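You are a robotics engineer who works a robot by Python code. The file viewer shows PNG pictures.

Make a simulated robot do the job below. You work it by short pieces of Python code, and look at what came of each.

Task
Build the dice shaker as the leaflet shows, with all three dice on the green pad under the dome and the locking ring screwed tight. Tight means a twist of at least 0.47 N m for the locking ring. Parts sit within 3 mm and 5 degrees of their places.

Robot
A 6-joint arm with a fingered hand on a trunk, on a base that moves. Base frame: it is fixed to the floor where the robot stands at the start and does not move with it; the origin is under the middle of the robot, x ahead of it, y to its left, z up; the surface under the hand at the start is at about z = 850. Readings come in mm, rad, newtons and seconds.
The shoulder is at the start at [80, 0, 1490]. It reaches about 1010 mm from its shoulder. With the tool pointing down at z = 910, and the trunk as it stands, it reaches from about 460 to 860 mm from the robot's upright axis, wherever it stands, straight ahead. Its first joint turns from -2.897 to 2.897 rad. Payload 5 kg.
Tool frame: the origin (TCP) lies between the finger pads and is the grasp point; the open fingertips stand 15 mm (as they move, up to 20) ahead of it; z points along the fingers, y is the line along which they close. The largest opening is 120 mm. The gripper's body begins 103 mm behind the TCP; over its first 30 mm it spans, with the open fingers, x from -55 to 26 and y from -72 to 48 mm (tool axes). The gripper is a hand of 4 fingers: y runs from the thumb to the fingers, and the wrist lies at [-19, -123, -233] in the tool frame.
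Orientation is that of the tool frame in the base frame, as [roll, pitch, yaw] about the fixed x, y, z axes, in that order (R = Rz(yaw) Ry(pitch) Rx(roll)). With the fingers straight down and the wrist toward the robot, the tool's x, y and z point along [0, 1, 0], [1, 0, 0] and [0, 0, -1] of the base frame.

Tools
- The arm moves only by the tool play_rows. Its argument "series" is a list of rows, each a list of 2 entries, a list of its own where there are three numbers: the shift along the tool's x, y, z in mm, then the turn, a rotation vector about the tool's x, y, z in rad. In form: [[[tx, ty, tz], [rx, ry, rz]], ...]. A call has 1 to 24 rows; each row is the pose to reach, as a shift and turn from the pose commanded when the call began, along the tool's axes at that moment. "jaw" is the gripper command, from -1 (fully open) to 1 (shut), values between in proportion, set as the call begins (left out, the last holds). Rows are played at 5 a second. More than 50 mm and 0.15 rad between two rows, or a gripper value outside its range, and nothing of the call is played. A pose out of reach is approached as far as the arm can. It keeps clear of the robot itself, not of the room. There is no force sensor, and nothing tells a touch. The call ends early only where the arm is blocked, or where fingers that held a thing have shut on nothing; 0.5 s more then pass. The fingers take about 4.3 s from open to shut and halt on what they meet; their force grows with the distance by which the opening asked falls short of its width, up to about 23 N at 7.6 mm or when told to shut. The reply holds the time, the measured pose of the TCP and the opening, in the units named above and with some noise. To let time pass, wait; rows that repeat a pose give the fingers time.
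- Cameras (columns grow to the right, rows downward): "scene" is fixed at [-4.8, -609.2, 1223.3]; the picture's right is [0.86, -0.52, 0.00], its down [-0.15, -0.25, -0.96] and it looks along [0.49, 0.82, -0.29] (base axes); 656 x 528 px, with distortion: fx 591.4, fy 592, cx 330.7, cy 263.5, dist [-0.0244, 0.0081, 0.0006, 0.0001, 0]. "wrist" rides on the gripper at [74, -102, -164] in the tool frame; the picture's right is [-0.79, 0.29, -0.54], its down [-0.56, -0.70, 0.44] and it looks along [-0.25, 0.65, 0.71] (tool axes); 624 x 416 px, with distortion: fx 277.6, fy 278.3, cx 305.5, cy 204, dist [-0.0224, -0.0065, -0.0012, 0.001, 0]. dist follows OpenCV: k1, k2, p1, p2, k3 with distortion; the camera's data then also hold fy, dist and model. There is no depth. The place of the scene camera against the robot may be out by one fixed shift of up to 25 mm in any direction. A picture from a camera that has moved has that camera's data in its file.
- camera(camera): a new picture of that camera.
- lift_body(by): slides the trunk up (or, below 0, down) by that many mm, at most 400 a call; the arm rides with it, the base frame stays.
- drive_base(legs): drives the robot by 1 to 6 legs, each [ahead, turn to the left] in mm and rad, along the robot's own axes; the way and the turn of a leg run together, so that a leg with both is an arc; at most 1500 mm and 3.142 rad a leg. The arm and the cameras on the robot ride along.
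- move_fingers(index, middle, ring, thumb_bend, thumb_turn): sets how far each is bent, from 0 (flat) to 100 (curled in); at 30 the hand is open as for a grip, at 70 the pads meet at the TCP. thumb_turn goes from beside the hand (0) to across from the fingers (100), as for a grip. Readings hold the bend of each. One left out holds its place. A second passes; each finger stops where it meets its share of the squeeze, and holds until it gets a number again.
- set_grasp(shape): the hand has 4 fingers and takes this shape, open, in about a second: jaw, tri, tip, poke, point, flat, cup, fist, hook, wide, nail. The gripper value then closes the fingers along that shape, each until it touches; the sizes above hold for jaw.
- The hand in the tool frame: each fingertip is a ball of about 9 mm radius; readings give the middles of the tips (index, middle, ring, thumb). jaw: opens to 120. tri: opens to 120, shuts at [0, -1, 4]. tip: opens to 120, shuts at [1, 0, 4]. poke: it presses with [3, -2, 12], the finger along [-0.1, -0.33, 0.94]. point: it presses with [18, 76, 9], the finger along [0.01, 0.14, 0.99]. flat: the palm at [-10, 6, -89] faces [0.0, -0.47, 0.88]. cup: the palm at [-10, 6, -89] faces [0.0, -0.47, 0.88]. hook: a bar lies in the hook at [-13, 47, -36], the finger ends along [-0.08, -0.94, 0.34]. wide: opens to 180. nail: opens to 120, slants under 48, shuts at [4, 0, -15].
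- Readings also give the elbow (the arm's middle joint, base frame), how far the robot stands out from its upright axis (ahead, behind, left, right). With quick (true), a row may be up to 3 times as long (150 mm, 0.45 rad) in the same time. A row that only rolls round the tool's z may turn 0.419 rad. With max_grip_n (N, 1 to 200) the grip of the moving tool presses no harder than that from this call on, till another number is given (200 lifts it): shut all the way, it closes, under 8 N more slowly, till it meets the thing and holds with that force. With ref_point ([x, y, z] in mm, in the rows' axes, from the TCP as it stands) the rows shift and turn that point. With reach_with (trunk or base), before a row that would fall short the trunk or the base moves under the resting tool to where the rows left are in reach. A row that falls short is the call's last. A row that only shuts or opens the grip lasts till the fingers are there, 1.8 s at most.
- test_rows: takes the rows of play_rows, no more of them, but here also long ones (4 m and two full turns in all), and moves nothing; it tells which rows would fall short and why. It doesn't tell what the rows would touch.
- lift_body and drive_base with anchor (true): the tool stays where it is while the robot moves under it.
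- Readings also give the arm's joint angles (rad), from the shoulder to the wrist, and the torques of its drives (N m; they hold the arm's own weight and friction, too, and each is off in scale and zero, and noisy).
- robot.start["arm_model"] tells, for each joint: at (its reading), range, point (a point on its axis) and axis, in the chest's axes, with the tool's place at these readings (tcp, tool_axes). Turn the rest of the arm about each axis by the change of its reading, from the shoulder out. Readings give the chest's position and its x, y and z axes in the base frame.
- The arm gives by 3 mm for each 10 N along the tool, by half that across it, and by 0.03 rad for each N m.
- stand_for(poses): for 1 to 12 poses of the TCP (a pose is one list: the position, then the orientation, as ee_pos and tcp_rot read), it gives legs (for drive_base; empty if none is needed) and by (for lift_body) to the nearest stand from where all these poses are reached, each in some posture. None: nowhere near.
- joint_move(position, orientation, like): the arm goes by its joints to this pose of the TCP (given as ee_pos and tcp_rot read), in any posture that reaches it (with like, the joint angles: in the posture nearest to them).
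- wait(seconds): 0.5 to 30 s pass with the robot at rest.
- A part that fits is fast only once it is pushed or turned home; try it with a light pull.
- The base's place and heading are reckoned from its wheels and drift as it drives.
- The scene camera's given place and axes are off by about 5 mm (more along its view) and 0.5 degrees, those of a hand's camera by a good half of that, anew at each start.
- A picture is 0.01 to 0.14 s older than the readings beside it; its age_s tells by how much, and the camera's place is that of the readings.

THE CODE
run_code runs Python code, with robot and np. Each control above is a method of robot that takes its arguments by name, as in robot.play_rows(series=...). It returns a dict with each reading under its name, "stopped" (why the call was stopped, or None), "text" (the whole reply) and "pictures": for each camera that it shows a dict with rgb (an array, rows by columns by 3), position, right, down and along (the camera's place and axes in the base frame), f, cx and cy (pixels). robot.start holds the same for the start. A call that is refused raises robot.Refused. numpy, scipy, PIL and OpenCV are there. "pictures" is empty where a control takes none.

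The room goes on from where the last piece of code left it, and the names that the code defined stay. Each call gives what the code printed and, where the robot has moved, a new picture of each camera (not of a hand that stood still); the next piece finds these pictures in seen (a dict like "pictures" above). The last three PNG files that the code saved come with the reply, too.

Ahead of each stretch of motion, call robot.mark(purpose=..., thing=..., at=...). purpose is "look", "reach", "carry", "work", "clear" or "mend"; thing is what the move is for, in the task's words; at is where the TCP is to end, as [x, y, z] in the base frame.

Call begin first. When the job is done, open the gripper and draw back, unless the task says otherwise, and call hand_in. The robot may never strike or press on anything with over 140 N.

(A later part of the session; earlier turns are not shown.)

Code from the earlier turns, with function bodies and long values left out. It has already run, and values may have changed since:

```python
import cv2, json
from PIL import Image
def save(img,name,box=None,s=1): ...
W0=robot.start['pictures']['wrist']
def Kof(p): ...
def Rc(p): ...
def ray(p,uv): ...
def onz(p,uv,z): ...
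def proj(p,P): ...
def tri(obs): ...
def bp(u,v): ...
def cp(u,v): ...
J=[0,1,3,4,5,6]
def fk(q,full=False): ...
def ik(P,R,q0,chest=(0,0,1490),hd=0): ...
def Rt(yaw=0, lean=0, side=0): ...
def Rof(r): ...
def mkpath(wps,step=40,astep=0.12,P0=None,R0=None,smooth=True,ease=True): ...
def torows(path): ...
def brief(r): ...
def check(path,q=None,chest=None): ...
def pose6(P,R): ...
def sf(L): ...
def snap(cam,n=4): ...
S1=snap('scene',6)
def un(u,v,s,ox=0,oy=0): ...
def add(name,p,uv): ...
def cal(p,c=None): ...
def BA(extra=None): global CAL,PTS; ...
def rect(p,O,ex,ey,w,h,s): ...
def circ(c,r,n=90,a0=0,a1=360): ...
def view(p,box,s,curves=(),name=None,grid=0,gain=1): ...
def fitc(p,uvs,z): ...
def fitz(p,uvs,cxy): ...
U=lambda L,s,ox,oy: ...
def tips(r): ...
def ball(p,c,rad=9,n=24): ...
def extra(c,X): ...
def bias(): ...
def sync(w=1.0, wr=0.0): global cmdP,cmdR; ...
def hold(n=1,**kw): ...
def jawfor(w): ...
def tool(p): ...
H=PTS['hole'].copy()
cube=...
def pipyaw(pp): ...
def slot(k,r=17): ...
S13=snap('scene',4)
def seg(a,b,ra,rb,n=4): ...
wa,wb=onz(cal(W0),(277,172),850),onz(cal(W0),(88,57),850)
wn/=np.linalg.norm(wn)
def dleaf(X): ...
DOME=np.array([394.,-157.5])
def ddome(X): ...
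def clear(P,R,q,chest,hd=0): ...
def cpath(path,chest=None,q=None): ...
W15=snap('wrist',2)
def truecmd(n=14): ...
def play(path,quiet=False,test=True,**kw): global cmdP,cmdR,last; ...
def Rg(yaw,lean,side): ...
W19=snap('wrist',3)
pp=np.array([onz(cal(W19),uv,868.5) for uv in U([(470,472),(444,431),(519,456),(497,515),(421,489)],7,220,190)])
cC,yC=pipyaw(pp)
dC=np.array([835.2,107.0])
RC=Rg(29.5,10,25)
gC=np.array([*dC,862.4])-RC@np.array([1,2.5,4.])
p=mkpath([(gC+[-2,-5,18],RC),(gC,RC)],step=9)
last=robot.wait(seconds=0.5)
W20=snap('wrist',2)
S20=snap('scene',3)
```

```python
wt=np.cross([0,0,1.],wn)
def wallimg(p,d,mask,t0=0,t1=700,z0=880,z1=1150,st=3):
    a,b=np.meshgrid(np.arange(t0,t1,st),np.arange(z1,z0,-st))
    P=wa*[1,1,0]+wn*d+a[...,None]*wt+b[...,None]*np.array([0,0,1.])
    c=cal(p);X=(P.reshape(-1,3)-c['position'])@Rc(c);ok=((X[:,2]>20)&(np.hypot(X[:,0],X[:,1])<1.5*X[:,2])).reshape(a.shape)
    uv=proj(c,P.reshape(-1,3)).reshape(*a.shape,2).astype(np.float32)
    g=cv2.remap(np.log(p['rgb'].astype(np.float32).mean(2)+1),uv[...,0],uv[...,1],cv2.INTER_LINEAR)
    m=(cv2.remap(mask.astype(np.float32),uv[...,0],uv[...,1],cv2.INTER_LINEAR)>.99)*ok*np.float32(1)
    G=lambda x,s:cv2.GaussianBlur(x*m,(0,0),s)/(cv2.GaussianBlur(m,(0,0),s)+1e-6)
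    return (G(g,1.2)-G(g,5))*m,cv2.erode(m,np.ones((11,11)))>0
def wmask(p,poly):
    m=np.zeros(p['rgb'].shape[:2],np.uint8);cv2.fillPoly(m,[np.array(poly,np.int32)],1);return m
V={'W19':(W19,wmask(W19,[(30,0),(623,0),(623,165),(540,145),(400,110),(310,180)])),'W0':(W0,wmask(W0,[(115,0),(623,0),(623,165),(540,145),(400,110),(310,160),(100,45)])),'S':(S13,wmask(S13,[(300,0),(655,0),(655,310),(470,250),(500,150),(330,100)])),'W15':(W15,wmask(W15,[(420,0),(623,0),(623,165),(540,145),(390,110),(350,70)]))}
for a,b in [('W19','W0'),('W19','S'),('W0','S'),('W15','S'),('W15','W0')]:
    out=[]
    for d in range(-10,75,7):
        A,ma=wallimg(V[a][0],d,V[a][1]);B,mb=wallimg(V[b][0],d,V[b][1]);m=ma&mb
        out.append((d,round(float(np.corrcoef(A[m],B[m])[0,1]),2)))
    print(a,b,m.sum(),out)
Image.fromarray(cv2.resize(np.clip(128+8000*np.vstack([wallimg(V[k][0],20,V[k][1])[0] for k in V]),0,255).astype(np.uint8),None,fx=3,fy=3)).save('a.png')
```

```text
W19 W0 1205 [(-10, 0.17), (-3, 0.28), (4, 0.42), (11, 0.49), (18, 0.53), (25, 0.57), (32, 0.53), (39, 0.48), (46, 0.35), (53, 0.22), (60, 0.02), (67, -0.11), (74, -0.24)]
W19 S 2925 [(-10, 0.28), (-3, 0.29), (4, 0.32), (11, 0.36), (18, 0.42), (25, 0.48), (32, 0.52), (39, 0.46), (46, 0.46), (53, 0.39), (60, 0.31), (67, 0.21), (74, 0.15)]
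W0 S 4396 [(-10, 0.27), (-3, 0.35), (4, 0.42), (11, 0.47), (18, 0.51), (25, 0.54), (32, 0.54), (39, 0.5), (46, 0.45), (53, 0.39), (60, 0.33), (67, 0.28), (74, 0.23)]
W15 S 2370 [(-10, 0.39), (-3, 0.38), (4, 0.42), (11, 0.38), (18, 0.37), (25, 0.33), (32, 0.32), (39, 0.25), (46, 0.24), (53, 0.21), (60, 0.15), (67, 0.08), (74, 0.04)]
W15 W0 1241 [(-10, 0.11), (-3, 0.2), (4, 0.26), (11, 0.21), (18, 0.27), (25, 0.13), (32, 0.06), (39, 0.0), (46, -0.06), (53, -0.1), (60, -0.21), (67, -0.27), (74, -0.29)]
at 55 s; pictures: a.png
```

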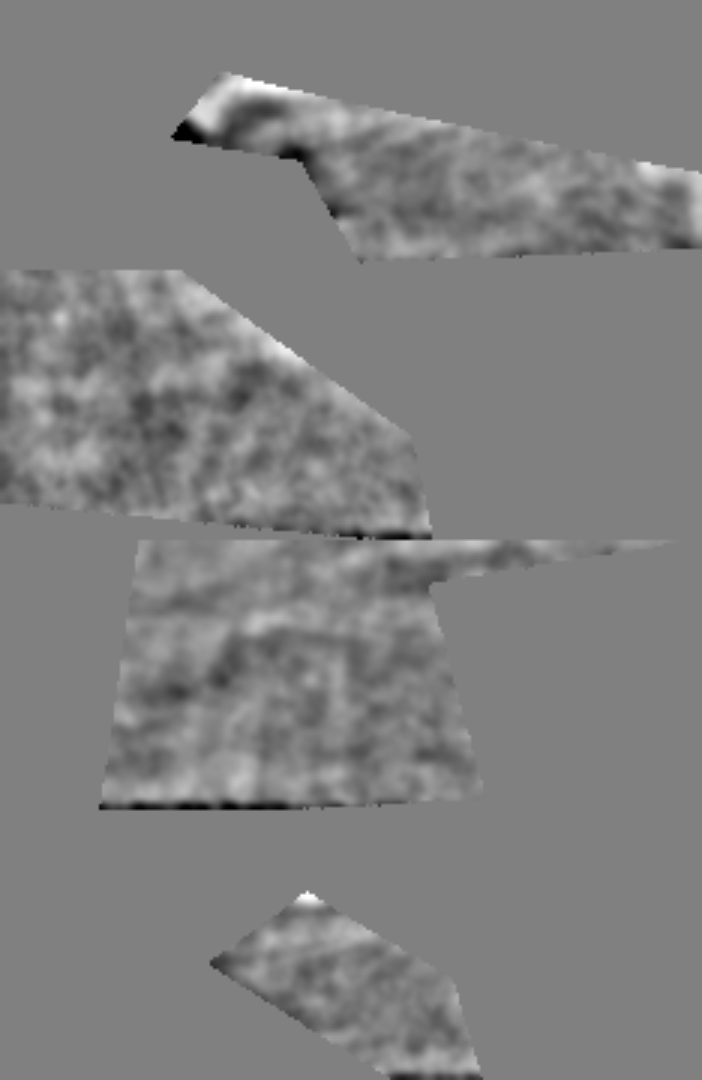

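```python
RC=Rg(29,3.5,23)
gC=np.array([*dC,864.2])-RC@np.array([0.7,1.0,4.]);print(gC)
p=mkpath([(gC,RC)],astep=0.065)
cpath(p)
robot.mark(purpose='mend',thing='die',at=gC.tolist())
play(p)
print(tips(last))
if last['joint torques'][1]>36:
    robot.mark(purpose='reach',thing='die',at=gC.tolist())
    hold(1,jaw=1,max_grip_n=8);print(tips(last))
W21=snap('wrist',2);print(tool(W21)[0])
view(W21,(220,190,370,340),7,[cube(dC,28.4,868.3,18,all=True),[PTS['flap']]],'a.png')
```

```text
[835.171 104.491 867.545]
[834. 104. 866.] [ 0.09  0.91  0.59  0.79 -1.1  -0.66] {'e': 0.0, 'hand': 98, 'cam': 20, 'arm': 95, 'wall': 2, 'dome': 116, 'elbow': [421.0, -31.0, 1121.0]}
[835. 104. 868.] [ 0.08  0.97  0.5   0.75 -1.1  -0.66] {'e': 0.0, 'hand': 96, 'cam': 19, 'arm': 89, 'wall': -3, 'dome': 138, 'elbow': [434.0, -28.0, 1141.0]}
t 56.4 stop None pos [834.4, 103.9, 868.3] cmd [835.171 104.491 867.545] drot [-0.003  0.005 -0.001] w 36.8 bend [57.0, 93.0, 95.0, 58.0, 100.0]
  q [0.079, 0.948, 0.0, 0.546, 0.731, -1.129, -0.634] tq [-0.28, 39.11, -0.22, 7.93, 1.22, 0.42, 0.06] chest [0.5, -0.8, 1340.1]
  tips [[1.0, 27.9, 4.8], [-10.4, -4.3, -56.1], [-32.8, -7.7, -66.4], [0.1, -30.3, 4.0]]
[[857.99  119.362 865.679]
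 [843.043  72.882 915.597]
 [851.4    49.445 916.152]
 [806.967  91.455 863.14 ]]
t 58.1 stop None pos [834.7, 104.4, 867.9] cmd [835.171 104.491 867.545] drot [-0.004  0.002 -0.001] w 17.0 bend [65.0, 97.0, 98.0, 65.0, 100.0]
  q [0.079, 0.948, 0.0, 0.546, 0.731, -1.127, -0.634] tq [-0.02, 39.94, -0.71, 8.71, 1.32, 0.54, 0.06] chest [0.7, -0.6, 1340.2]
  tips [[1.1, 16.0, 5.1], [-11.0, -3.9, -62.4], [-32.6, -8.4, -71.7], [-0.2, -17.3, 3.2]]
[[847.674 114.555 864.469]
 [844.715  70.813 920.83 ]
 [851.608  47.883 920.759]
 [819.034  97.417 863.977]]
[835.734 105.649 867.379]
at 58 s; pictures: scene, wrist, a.png
```

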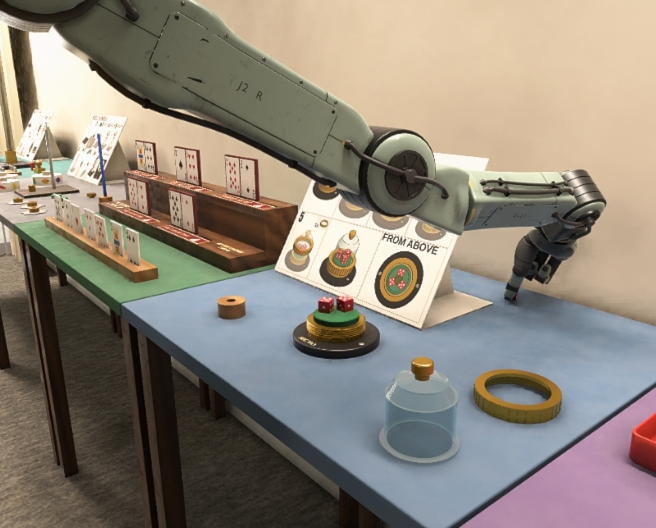

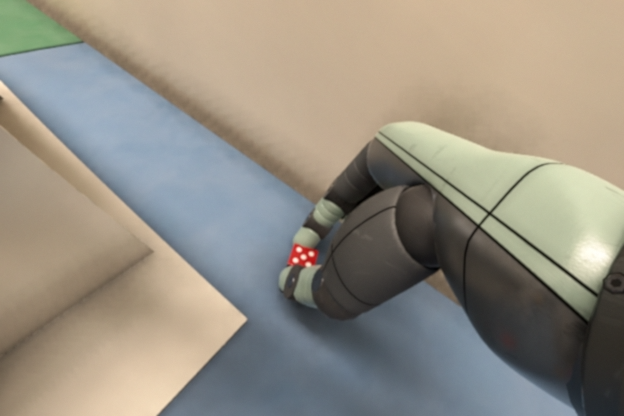

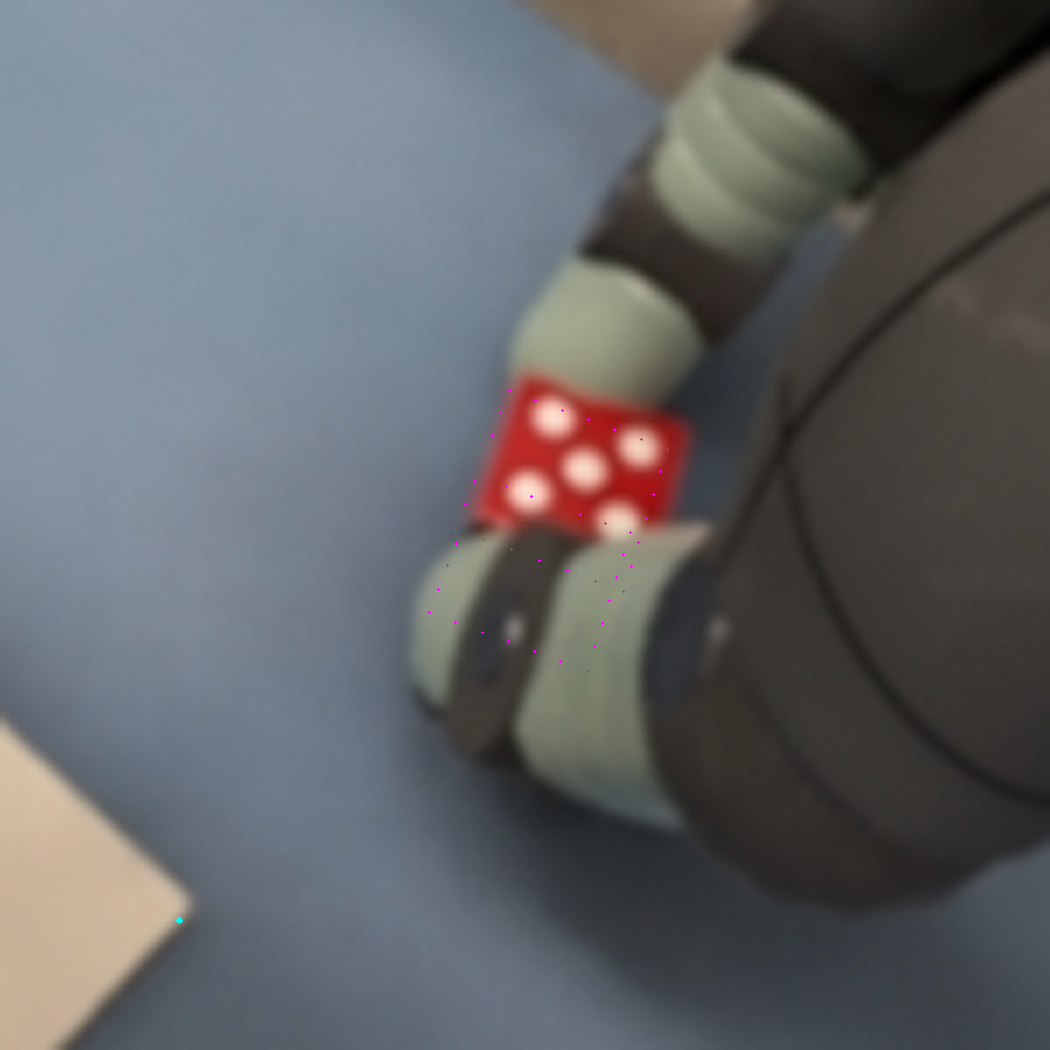

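```python
pp=np.array([onz(cal(W21),uv,868.3) for uv in U([(584,468),(552,415),(639,446),(618,524),(528,492)],7,220,190)])
c,yy=pipyaw(pp);Pt,Rtt=tool(W21);offC=Rtt.T@(c-Pt);print(c,yy,offC)
R2=Rg(-22.2-(yy-29),3.5,23);s=slot(2,17.3);g2=np.array([*s,913.2])-R2@offC;print(g2)
def emu(L,bx,cz):
    sh=np.array(last['chest position'])-np.array([bx,0,cz])
    L=[(np.array([620.,0,last['chest position'][2]-560]),Rt(10))]+[(np.array(P,float)+sh,R) for P,R in L]
    t=robot.test_rows(series=torows(L))['text'].split('\n')[0];return t[:150]
for bx,cz in [(0,1555),(-100,1490),(-100,1555)]:
    print('==',bx,cz)
    print('die',emu([(g2+[0,0,45],R2),(g2,R2)],bx,cz))
    print('dome',emu([((*DOME,990),Rt(-15)),((*DOME,940),Rt(-15)),((410,-100,1020),Rt(-10)),((*H[:2],1030),Rt(0)),((*H[:2],975),Rt(0))],bx,cz))
    print('screw+',emu([((*H[:2],895),Rt(y)) for y in range(15,166,15)],bx,cz))
    print('screw-',emu([((*H[:2],895),Rt(y)) for y in range(0,-151,-15)],bx,cz))
    for ys in (range(15,166,15),range(0,-151,-15)):
        q=np.array([-.25,-.2,0,2,0,-1.2,0])
        for y in ys:
            q,d=clear(np.array([*H[:2],895]),Rt(y),q,np.array([bx,0,cz]))
            if d['e']>1: break
            if abs(y-15)>=60: print(y,q[J].round(2),d['hand'],d['cam'],d['arm'],d['elbow'])
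```

```text
[838.502 107.273 868.3  ] 29.91080439508194 [ 0.44   3.248 -0.637]
[451.424 107.998 912.26 ]
== 0 1555
die would fall short: row 2, 3 (row 2: the arm would meet the robot's body; short by 52.0 mm and 0.175 rad; the last pose is in reach with the trunk moved
dome would fall short: row 2, 3, 4, 5, 6 (row 2: the arm would meet the robot's body; short by 37.0 mm and 0.052 rad; another posture of the arm reaches th
screw+ would fall short: row 12 (row 12: joint 5 at its end (1 is at the shoulder); short by 3.0 mm and 0.279 rad; the last pose is in reach with the trunk m
screw- would fall short: row 9, 10, 11, 12 (row 9: joint 5 at its end (1 is at the shoulder); short by 1.0 mm and 0.052 rad; the last pose is in reach with t
75 [ 0.   -0.03  1.66  0.63 -1.46 -1.33] 96 275 226 [106.0, -0.0, 1147.0]
90 [ 0.    0.05  1.57  0.65 -1.61 -1.54] 102 259 199 [139.0, 0.0, 1150.0]
105 [-0.02  0.13  1.47  0.63 -1.74 -1.75] 107 239 171 [171.0, 2.0, 1156.0]
120 [-0.06  0.2   1.38  0.59 -1.85 -1.95] 109 215 143 [200.0, 7.0, 1164.0]
135 [-0.1   0.27  1.28  0.53 -1.94 -2.16] 104 189 118 [224.0, 15.0, 1173.0]
-45 [-0.61 -0.09  1.72 -0.64 -1.51  1.39] 102 185 273 [80.0, 0.0, 1146.0]
-60 [-0.63 -0.02  1.64 -0.65 -1.68  1.62] 109 157 251 [106.0, 19.0, 1147.0]
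-75 [-0.62  0.06  1.55 -0.62 -1.82  1.84] 116 130 225 [133.0, 38.0, 1151.0]
-90 [-0.6   0.14  1.45 -0.56 -1.94  2.05] 117 107 197 [160.0, 54.0, 1158.0]
== -100 1490
die every row is in reach
dome every row is in reach
screw+ would fall short: row 11, 12 (row 11: joint 5 at its end (1 is at the shoulder); short by 1.0 mm and 0.14 rad; the last pose is in reach with the trun
screw- would fall short: row 9, 10, 11, 12 (row 9: joint 5 at its end (1 is at the shoulder); short by 1.0 mm and 0.122 rad; the last pose is in reach with t
75 [ 0.    0.22  1.54  0.62 -1.57 -1.25] 96 275 226 [107.0, -0.0, 1101.0]
90 [ 0.    0.3   1.42  0.65 -1.7  -1.48] 102 259 199 [139.0, 0.0, 1113.0]
105 [-0.02  0.39  1.3   0.64 -1.81 -1.7 ] 107 239 171 [170.0, 3.0, 1128.0]
120 [-0.05  0.47  1.17  0.6  -1.91 -1.92] 109 215 143 [198.0, 10.0, 1144.0]
135 [-0.09  0.54  1.04  0.53 -1.98 -2.15] 104 189 118 [222.0, 21.0, 1161.0]
-45 [-0.48  0.12  1.67 -0.61 -1.57  1.19] 102 185 273 [58.0, 40.0, 1091.0]
-60 [-0.5   0.2   1.57 -0.65 -1.72  1.43] 109 157 251 [83.0, 56.0, 1099.0]
-75 [-0.5   0.28  1.46 -0.65 -1.85  1.66] 116 130 225 [111.0, 72.0, 1109.0]
-90 [-0.49  0.36  1.33 -0.61 -1.96  1.9 ] 117 107 197 [140.0, 85.0, 1123.0]
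== -100 1555
die every row is in reach
dome every row is in reach
screw+ every row is in reach
screw- every row is in reach
75 [ 0.    0.22  1.35  0.63 -1.42 -1.36] 96 275 226 [108.0, -0.0, 1167.0]
90 [ 0.    0.31  1.22  0.65 -1.54 -1.59] 102 259 199 [142.0, 0.0, 1180.0]
105 [-0.02  0.41  1.08  0.63 -1.65 -1.82] 107 239 171 [176.0, 3.0, 1197.0]
120 [-0.05  0.5   0.92  0.57 -1.73 -2.05] 109 215 143 [209.0, 11.0, 1217.0]
135 [-0.09  0.6   0.75  0.49 -1.78 -2.27] 104 189 118 [240.0, 22.0, 1240.0]
150 [-0.13  0.69  0.58  0.38 -1.79 -2.5 ] 98 160 100 [267.0, 38.0, 1266.0]
165 [-0.18  0.79  0.37  0.26 -1.76 -2.73] 88 131 90 [292.0, 57.0, 1297.0]
-45 [-0.48  0.12  1.48 -0.62 -1.41  1.3 ] 102 185 273 [57.0, 40.0, 1155.0]
-60 [-0.5   0.2   1.38 -0.65 -1.56  1.55] 109 157 251 [84.0, 57.0, 1164.0]
-75 [-0.5   0.29  1.26 -0.63 -1.69  1.78] 116 130 225 [114.0, 73.0, 1176.0]
-90 [-0.49  0.38  1.12 -0.58 -1.8   2.01] 117 107 197 [145.0, 88.0, 1191.0]
-105 [-0.46  0.47  0.97 -0.49 -1.87  2.25] 110 89 169 [177.0, 98.0, 1210.0]
-120 [-0.43  0.57  0.8  -0.38 -1.9   2.5 ] 104 77 143 [209.0, 104.0, 1233.0]
-135 [-0.38  0.66  0.63 -0.25 -1.89  2.73] 99 73 120 [241.0, 105.0, 1258.0]
-150 [-0.33  0.76  0.44 -0.12 -1.84  2.96] 94 76 102 [272.0, 102.0, 1287.0]
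at 58 s; pictures: scene, wrist
```

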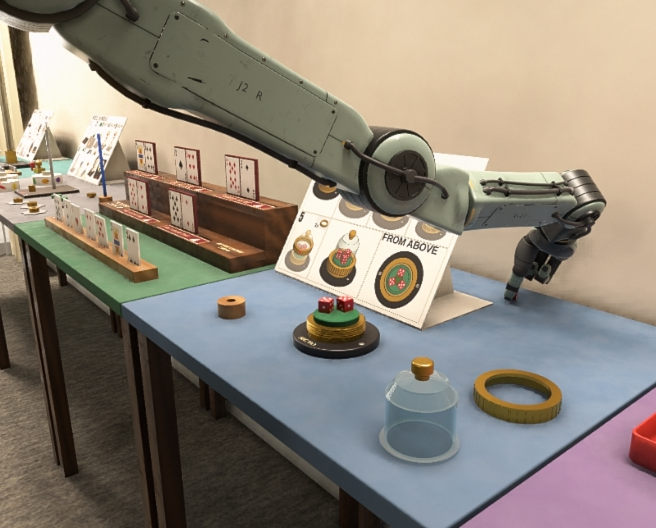

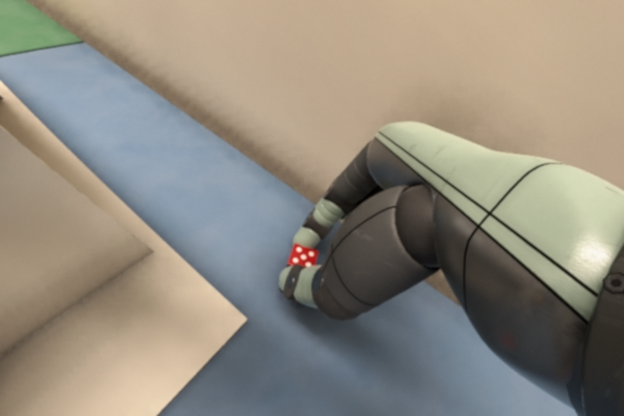

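```python
robot.mark(purpose='carry',thing='die',at=g2.tolist())
p=mkpath([(gC+[-6,-10,16],RC,10),((803,35,895),RC,25),((768,-25,905),RC,35)])
cpath(p[::2])
play(p,quiet=True)
r=robot.lift_body(by=200);last=r;print(r['stopped'],r['ee_pos'],r['chest position'],r['grip_width'])
r=robot.drive_base(legs=[[-100,0]]);last=r;print(r['text'])
cmdP,cmdR=truecmd()
```

```text
[834. 102. 871.] [ 0.08  0.93  0.58  0.73 -1.14 -0.62] {'e': 0.0, 'hand': 96, 'cam': 19, 'arm': 92, 'wall': -1, 'dome': 128, 'elbow': [429.0, -29.0, 1129.0]}
[825.  86. 885.] [ 0.11  0.88  0.72  0.71 -1.23 -0.58] {'e': 0.0, 'hand': 102, 'cam': 28, 'arm': 108, 'wall': 9, 'dome': 111, 'elbow': [418.0, -37.0, 1112.0]}
[807.  43. 893.] [ 0.17  0.83  0.86  0.72 -1.33 -0.58] {'e': 0.0, 'hand': 117, 'cam': 70, 'arm': 148, 'wall': 33, 'dome': 83, 'elbow': [401.0, -57.0, 1093.0]}
[776. -11. 903.] [ 0.26  0.76  1.01  0.73 -1.46 -0.59] {'e': 0.0, 'hand': 143, 'cam': 128, 'arm': 198, 'wall': 69, 'dome': 55, 'elbow': [379.0, -81.0, 1072.0]}
None [769.8, -24.9, 1105.3] [1.1, -0.1, 1540.5] 13.3
t: 64.8
ee_pos: [667.1, -26.2, 1106.7]
tcp_rot: [3.078, -0.4, 2.075]
grip_width: 11.6
shape: tip
bend: [64.0, 100.0, 100.0, 67.0, 100.0]
fingertips: [[1.1, 16.0, 5.1], [-11.0, -3.4, -68.3], [-33.1, -5.7, -77.0], [0.3, -16.6, 4.6]]
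joint angles: [0.288, 0.752, 0.0, 1.038, 0.74, -1.484, -0.592]
joint torques: [0.02, 35.59, -0.25, 8.28, 1.37, 0.65, 0.07]
elbow: [272.6, -84.8, 1269.1]
trunk travel left (down, up): [-819.0, 21.0]
robot x, y, heading: [-100.6, -2.7, -0.0]
stands out: [843.0, 296.0, 338.0, 338.0]
chest position: [-102.5, 0.1, 1539.4]
chest axes: [[1.0, -0.002, 0.0018], [0.002, 1.0, 0.0], [-0.0018, 0.0, 1.0]]
truecmd [ 669.118  -26.02  1106.041   -0.       0.001    0.001] rms 0.27 14 [[1.9, 15.9, 4.9], [-11.2, -3.0, -69.0], [-32.9, -5.1, -76.9], [-0.0, -16.9, 4.1]]
at 65 s; pictures: scene, wrist
```

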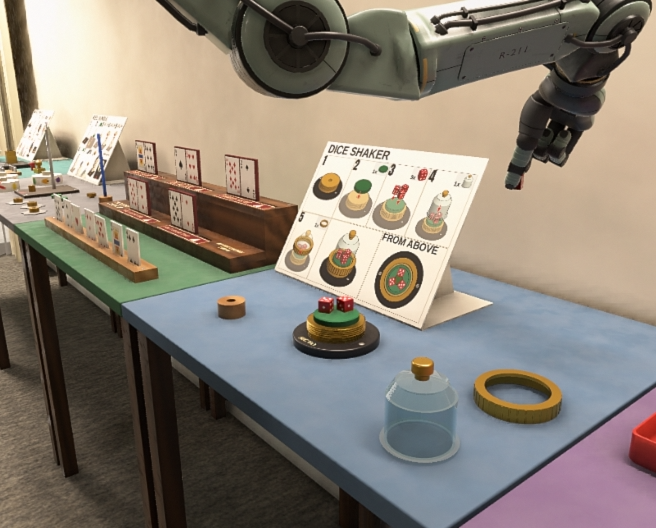

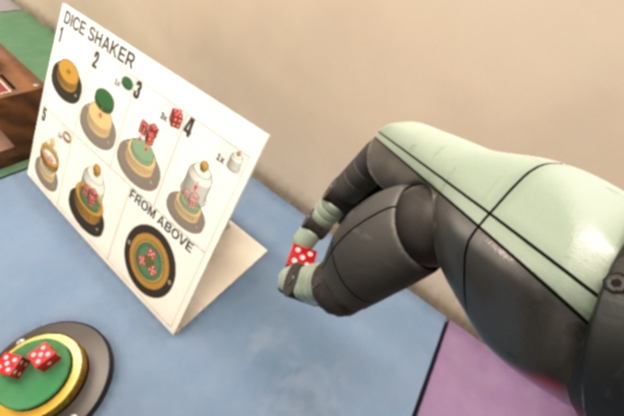

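```python
W22=snap('wrist',2);S22=snap('scene',3)
Image.fromarray(np.hstack([view(W21,(260,215,350,305),7),view(W22,(260,215,350,305),7)])).save('a.png')
view(W22,(0,110,300,416),4,[[PTS[k] for k in ('BL','BR','TR','flap')],circ(H+[0,0,9],35)],'b.png')
view(S22,(480,120,580,200),11,[ball(S22,c) for c in tips(last)],'c.png',gain=1.4)
```

```text
at 65 s; pictures: a.png, b.png, c.png
```

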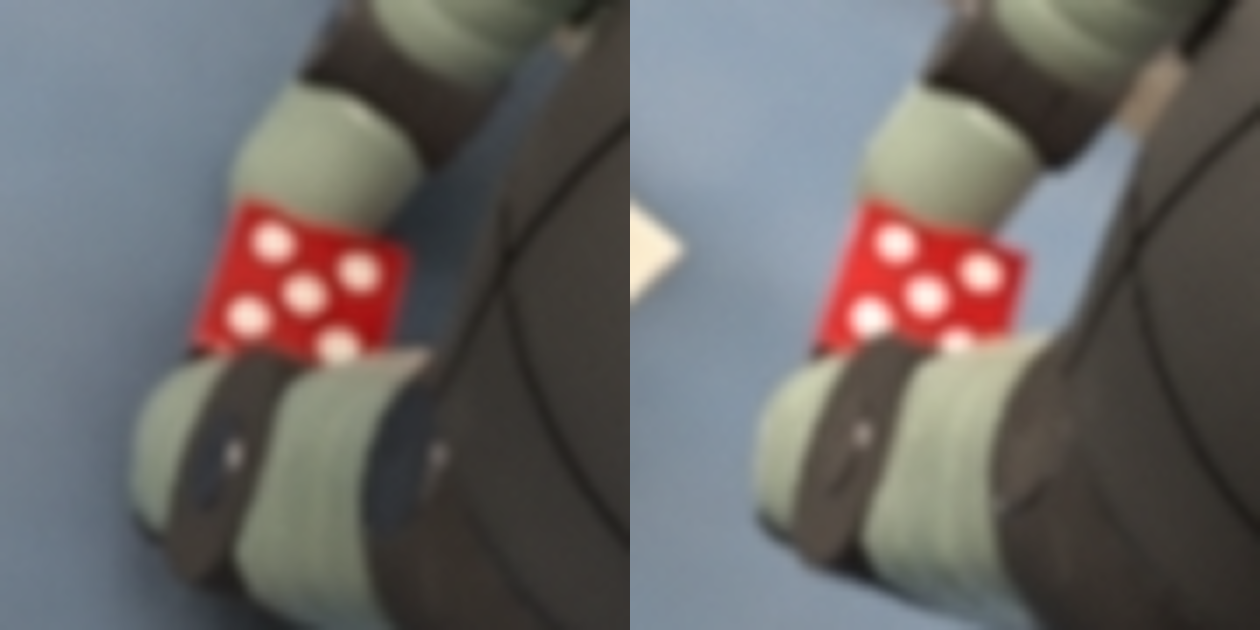

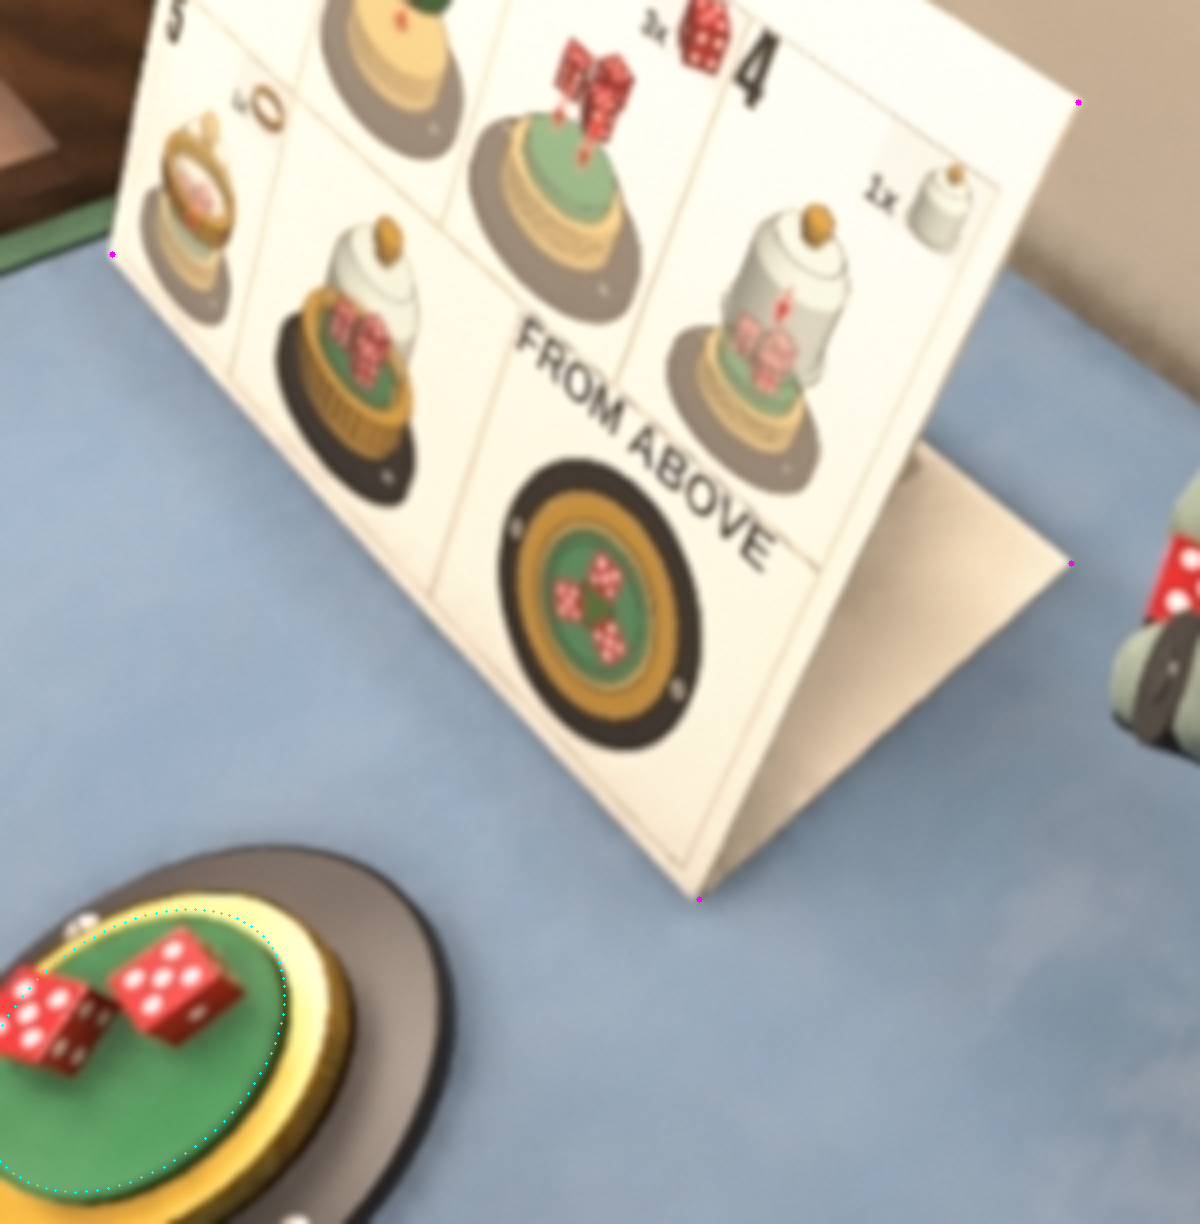

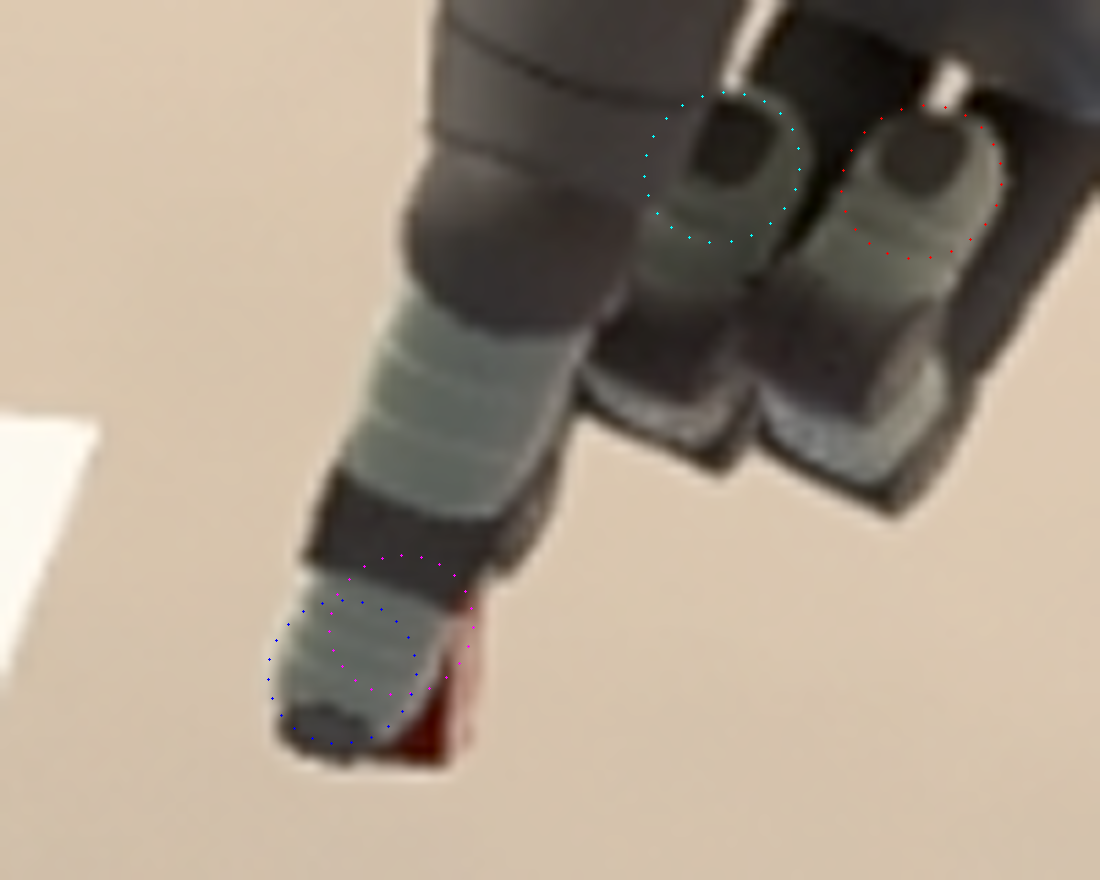

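```python
p=mkpath([((560,25,1030),Rg(5,3.5,23),42),(g2+[8,-12,48],R2,40),(g2+[0,0,24],R2,16)])
cpath(p[::2])
play(p)
W23=snap('wrist',2);S23=snap('scene',3);print(tool(W23)[0])
view(W23,(200,170,380,350),6,[cube(s,-22.2,937.2,18),circ(H+[0,0,9],35),cube(slot(0),7.8,913.2,18),cube(slot(1),37.8,913.2,18)],'a.png')
view(S23,(290,255,390,345),12,[cube(s,-22.2,937.2,18,all=True),cube(slot(0),7.8,913.2,18)],'b.png')
```

```text
[ 654.  -19. 1096.] [ 0.28  0.68  1.15  0.72 -1.47 -0.52] {'e': 0.0, 'hand': 98, 'cam': 264, 'arm': 314, 'wall': 195, 'dome': 230, 'elbow': [252.0, -79.0, 1247.0]}
[ 596.    8. 1055.] [ 0.24  0.39  1.52  0.6  -1.38 -0.27] {'e': 0.0, 'hand': 94, 'cam': 270, 'arm': 315, 'wall': 258, 'dome': 193, 'elbow': [163.0, -46.0, 1178.0]}
[ 542.   37. 1018.] [ 0.16  0.15  1.75  0.43 -1.23 -0.01] {'e': 0.0, 'hand': 101, 'cam': 283, 'arm': 328, 'wall': 312, 'dome': 179, 'elbow': [76.0, -16.0, 1143.0]}
[497.  70. 986.] [ 0.01 -0.03  1.88  0.18 -1.07  0.34] {'e': 0.0, 'hand': 117, 'cam': 297, 'arm': 344, 'wall': 357, 'dome': 159, 'elbow': [2.0, -0.0, 1131.0]}
[458.  98. 955.] [-0.17 -0.15  1.91 -0.13 -0.97  0.75] {'e': 0.0, 'hand': 133, 'cam': 303, 'arm': 362, 'wall': 396, 'dome': 145, 'elbow': [-46.0, -4.0, 1131.0]}
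[451. 108. 936.] [-0.21 -0.17  1.86 -0.16 -0.92  0.81] {'e': 0.0, 'hand': 128, 'cam': 298, 'arm': 357, 'wall': 402, 'dome': 144, 'elbow': [-51.0, -6.0, 1132.0]}
t 67.3 stop None pos [449.9, 108.1, 937.0] cmd [451.424 107.998 936.26 ] drot [-0.003  0.003  0.005] w 11.6 bend [64.0, 100.0, 100.0, 67.0, 100.0]
  q [-0.209, -0.173, 0.0, 1.871, -0.161, -0.92, 0.803] tq [0.28, 11.06, -0.65, 9.11, -0.26, 1.26, -0.02] chest [-100.2, 0.8, 1540.4]
  tips [[1.1, 16.0, 5.1], [-11.0, -3.4, -68.3], [-33.1, -5.7, -77.0], [0.3, -16.6, 4.6]]
[451.398 108.049 935.488]
at 67 s; pictures: scene, wrist, a.png, b.png
```

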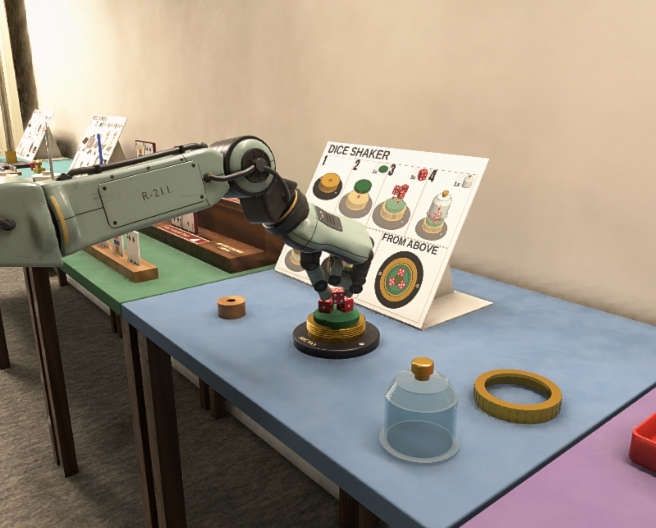

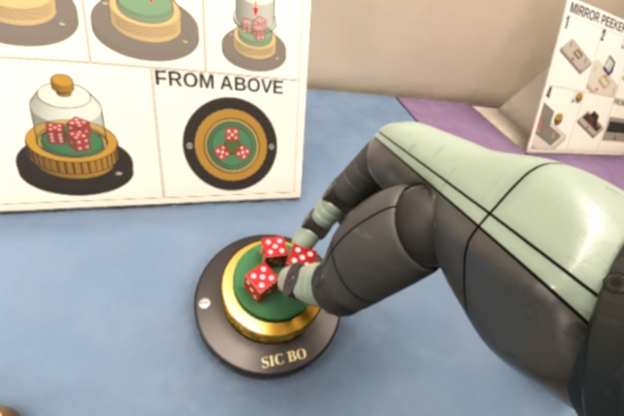

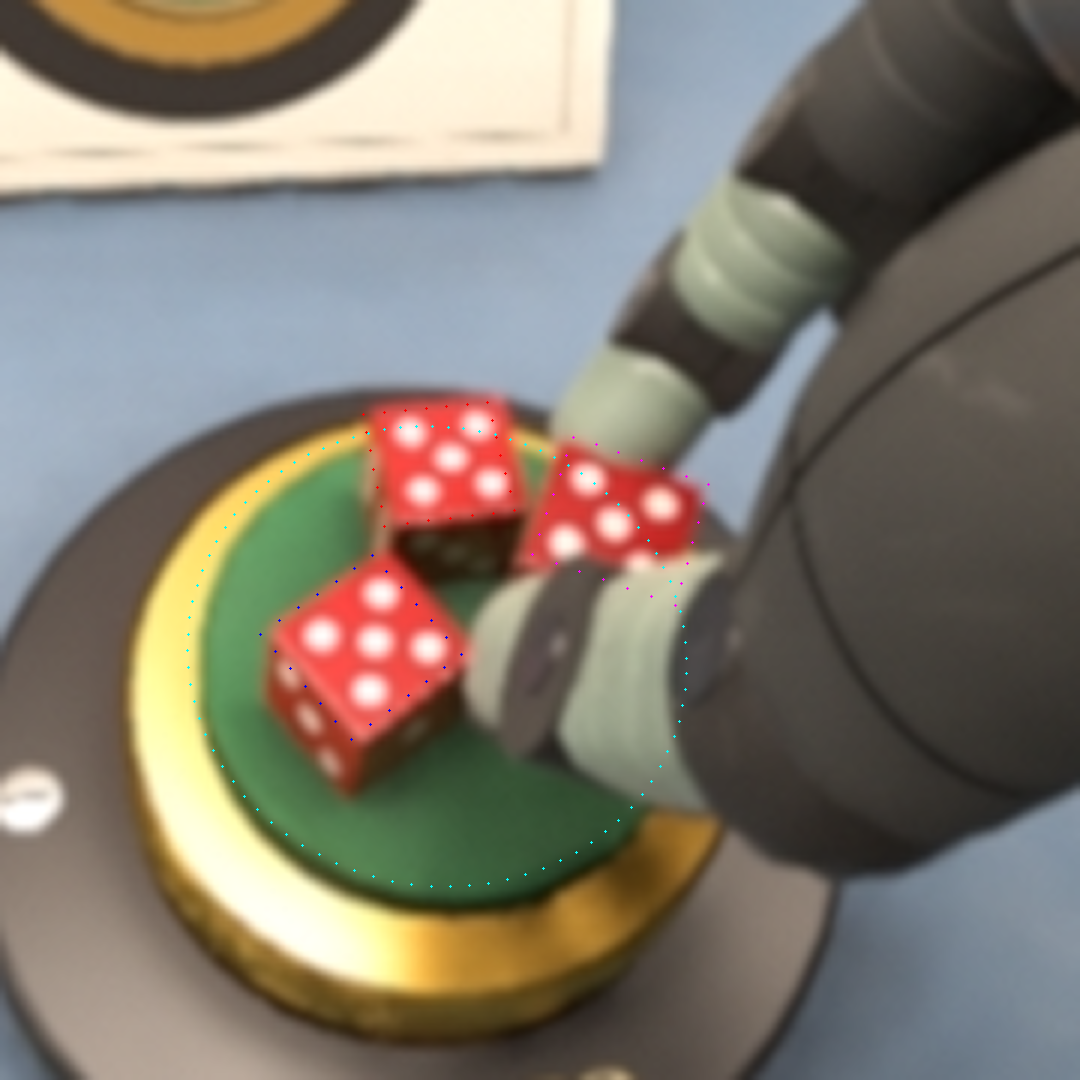

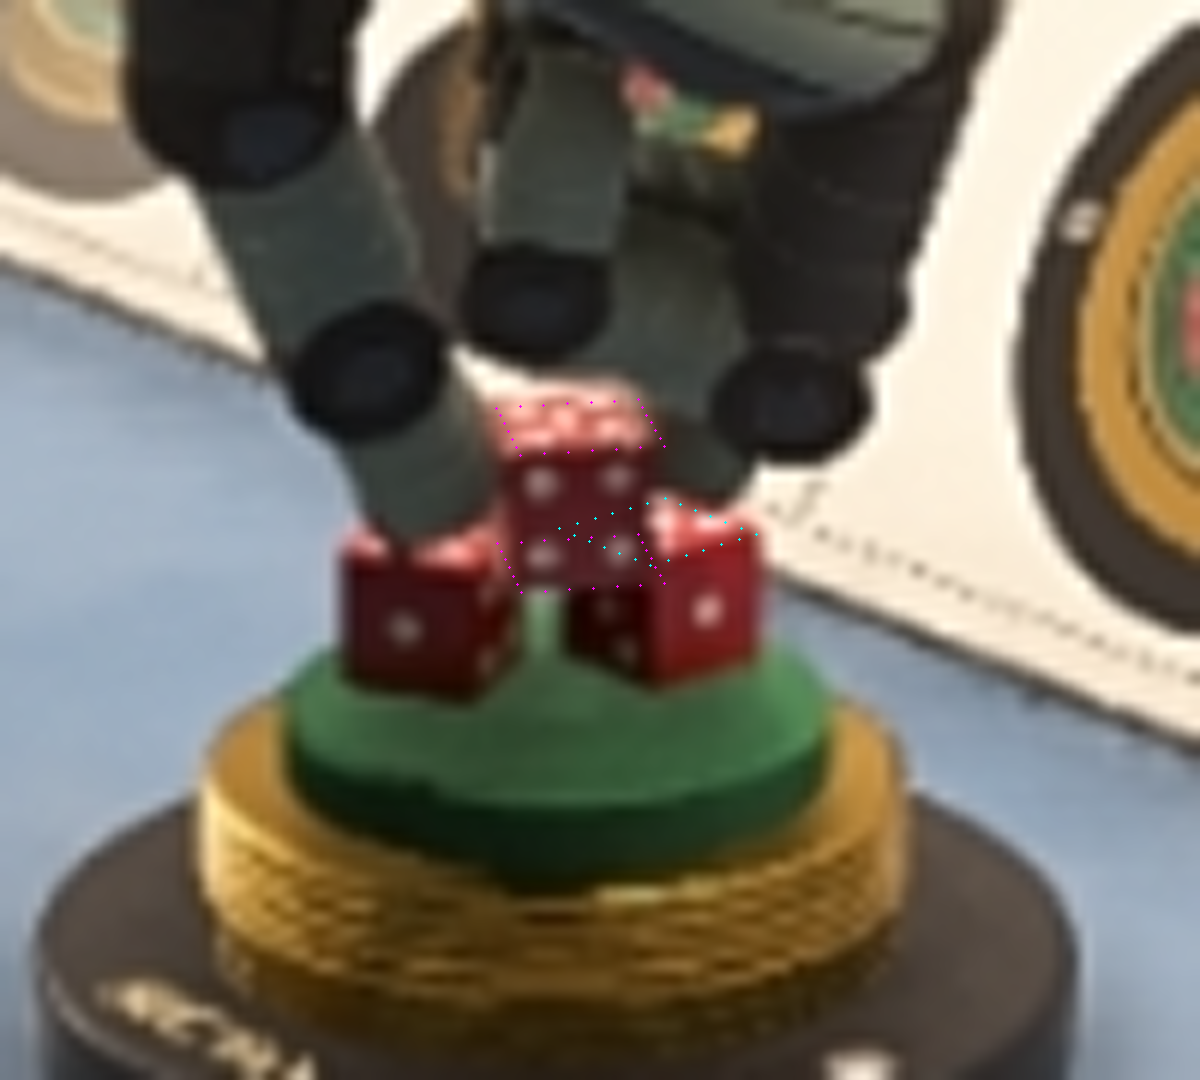

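```python
g2b=g2+[-0.3,-1.2,0.3]
play(mkpath([(g2b+[0,-0.3,17],R2),(g2b,R2)],step=7))
robot.mark(purpose='clear',thing='die',at=(g2b+[-6,-35,55]).tolist())
hold(1,jaw=jawfor(34),quiet=True)
play(mkpath([(g2b+[-1,-3,25],R2,13),(g2b+[-6,-35,58],Rg(-20,2,14),28)]))
W24=snap('wrist',2);S24=snap('scene',4)
view(W24,(130,170,310,350),6,[cube(slot(k),7.8+120*k,913.2,18) for k in range(3)]+[circ(H+[0,0,9],35)],'a.png')
dm=fitc(S24,U([(63,640),(85,700),(160,770),(270,815),(400,830),(520,808),(600,760),(633,695),(85,590)],7,370,345),851);print(dm)
DOME=dm[0];D=np.array([*DOME,850.])
view(S24,(370,345,470,470),9,[circ(D,45),circ(D+[0,0,57],39.3),circ(D+[0,0,74],28.8),circ(D+[0,0,96],11.5,30),circ(D+[0,0,84],11.5,30),circ(D+[0,0,76],8,30)],'b.png')
```

```text
t 68.7 stop None pos [450.8, 105.9, 913.3] cmd [451.124 106.798 912.56 ] drot [-0.001  0.002  0.005] w 11.6 bend [64.0, 100.0, 100.0, 67.0, 100.0]
  q [-0.206, -0.171, 0.0, 1.801, -0.164, -0.852, 0.81] tq [-0.04, 10.02, -0.27, 7.98, -0.21, 0.98, -0.07] chest [-100.5, 0.6, 1540.4]
  tips [[1.1, 16.0, 5.1], [-11.0, -3.4, -68.3], [-33.1, -5.7, -77.0], [1.0, -18.0, 4.6]]
t 72.6 stop None pos [446.2, 71.5, 970.7] cmd [445.124  71.798 970.56 ] drot [ 0.001 -0.001  0.003] w 36.3 bend [58.0, 93.0, 95.0, 59.0, 100.0]
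  q [-0.147, -0.134, 0.0, 1.986, -0.143, -1.148, 0.588] tq [-0.67, 12.75, -0.45, 8.63, -0.39, 1.15, 0.03] chest [-100.1, 0.7, 1540.4]
  tips [[0.6, 26.7, 4.2], [-11.1, -4.4, -55.5], [-32.8, -7.6, -65.2], [0.0, -26.6, 3.7]]
(array([ 393.9, -158.7]), np.float64(44.86), np.float64(0.35))
at 73 s; pictures: scene, wrist, a.png, b.png
```

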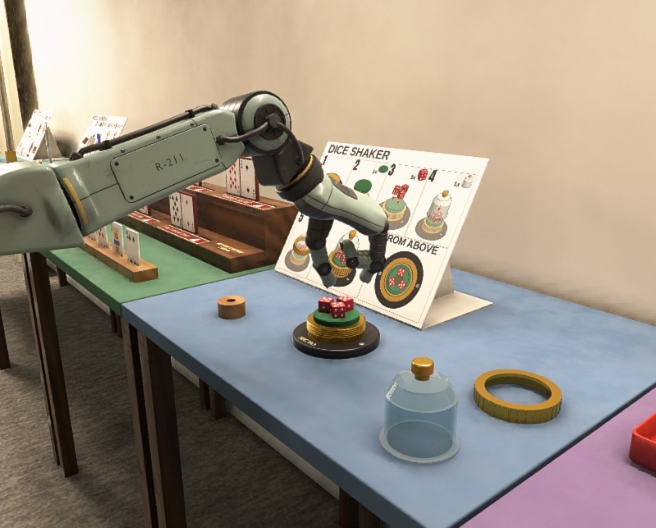

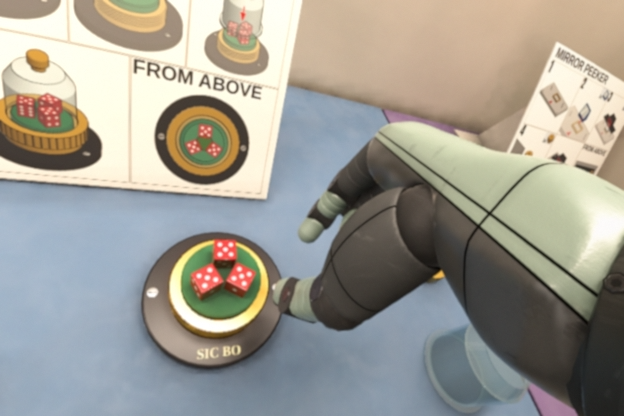

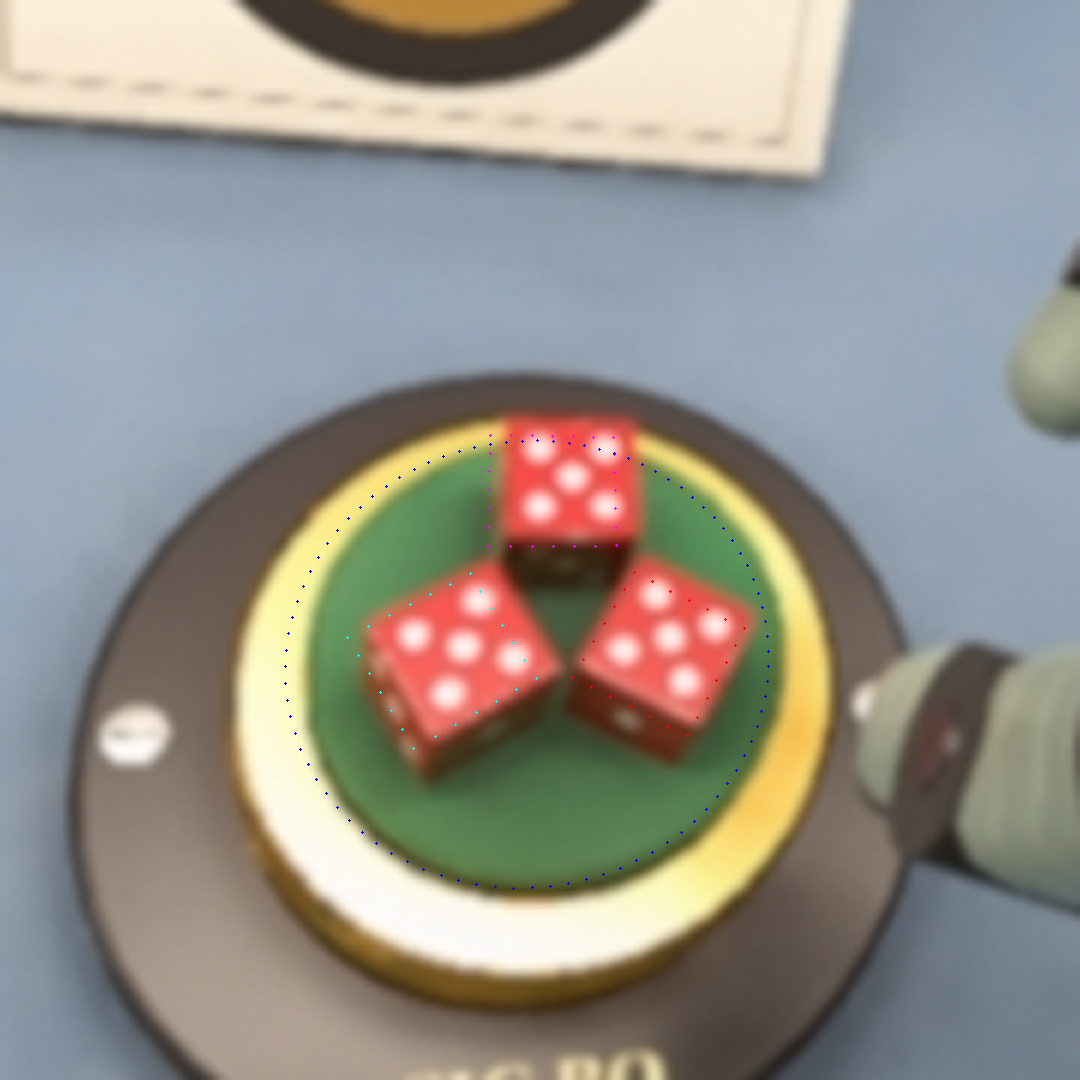

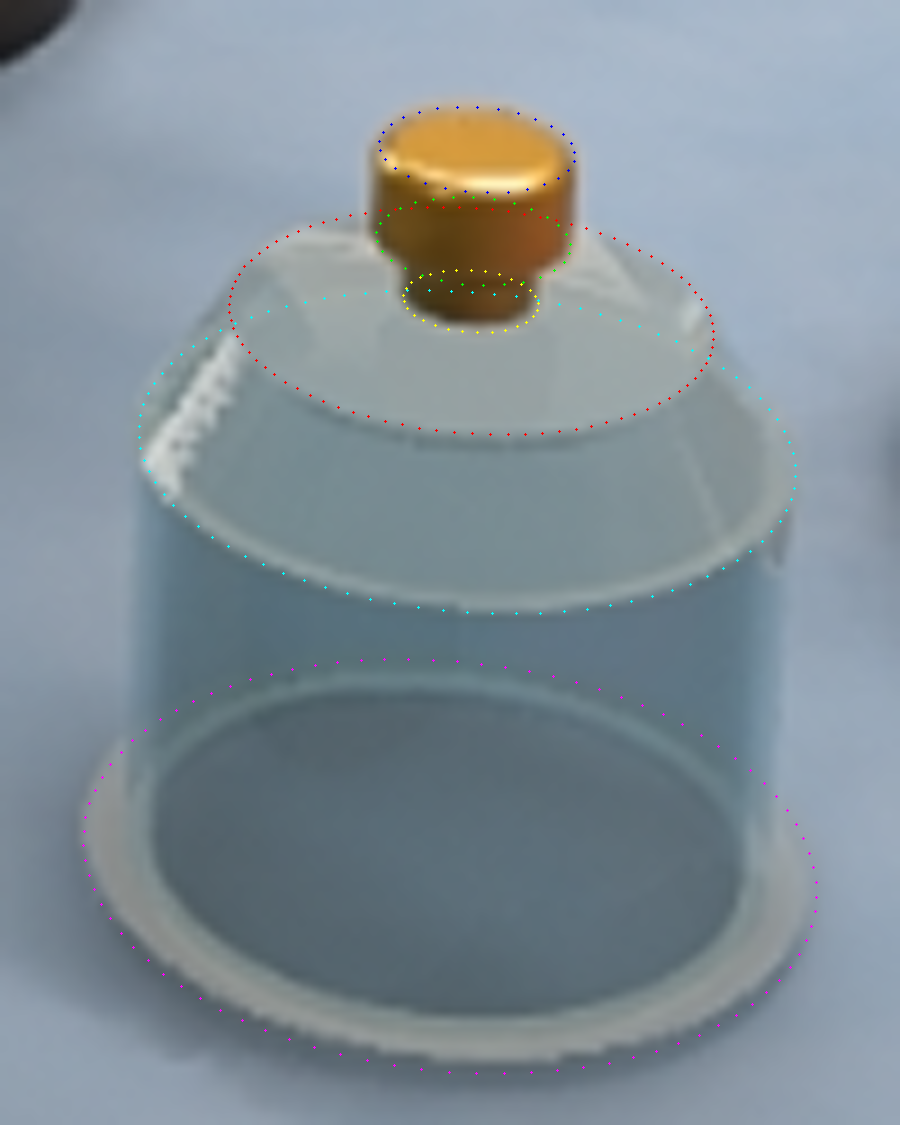

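```python
DOME=np.array([393.8,-157.8]);D=np.array([*DOME,850.])
robot.mark(purpose='reach',thing='dome',at=[*DOME,903])
last=robot.set_grasp(shape='tri')
RD=Rt(0)
p=mkpath([((402,-120,972),Rt(-2),40),((*DOME,948),RD,25)])
play(p,jaw=jawfor(100))
W25=snap('wrist',3);S25=snap('scene',4);print(tool(W25)[0])
def domec(D): return [circ(D+[0,0,2],44.5),circ(D+[0,0,57.5],39),circ(D+[0,0,74],28.8),circ(D+[0,0,96],12,30)]
view(W25,(170,170,370,390),5,domec(D),'a.png')
view(S25,(320,210,520,470),4,domec(D)+[ball(S25,c) for c in tips(last)],'b.png')
```

```text
t 75.7 stop None pos [394.2, -157.5, 946.3] cmd [ 393.8 -157.8  948. ] drot [ 0.003 -0.002 -0.001] w 99.1 bend [37.0, 37.0, 95.0, 37.0, 98.0]
  q [0.548, -0.089, 0.0, 1.918, 0.337, -1.276, -0.553] tq [-0.52, 12.76, -0.33, 8.91, 0.73, 1.01, 0.11] chest [-100.0, 0.3, 1540.4]
  tips [[10.8, 59.2, 5.7], [-11.4, 59.1, 4.8], [-32.6, -8.6, -64.8], [-0.4, -59.5, 2.6]]
[ 394.531 -158.147  946.989]
at 76 s; pictures: scene, wrist, a.png, b.png
```

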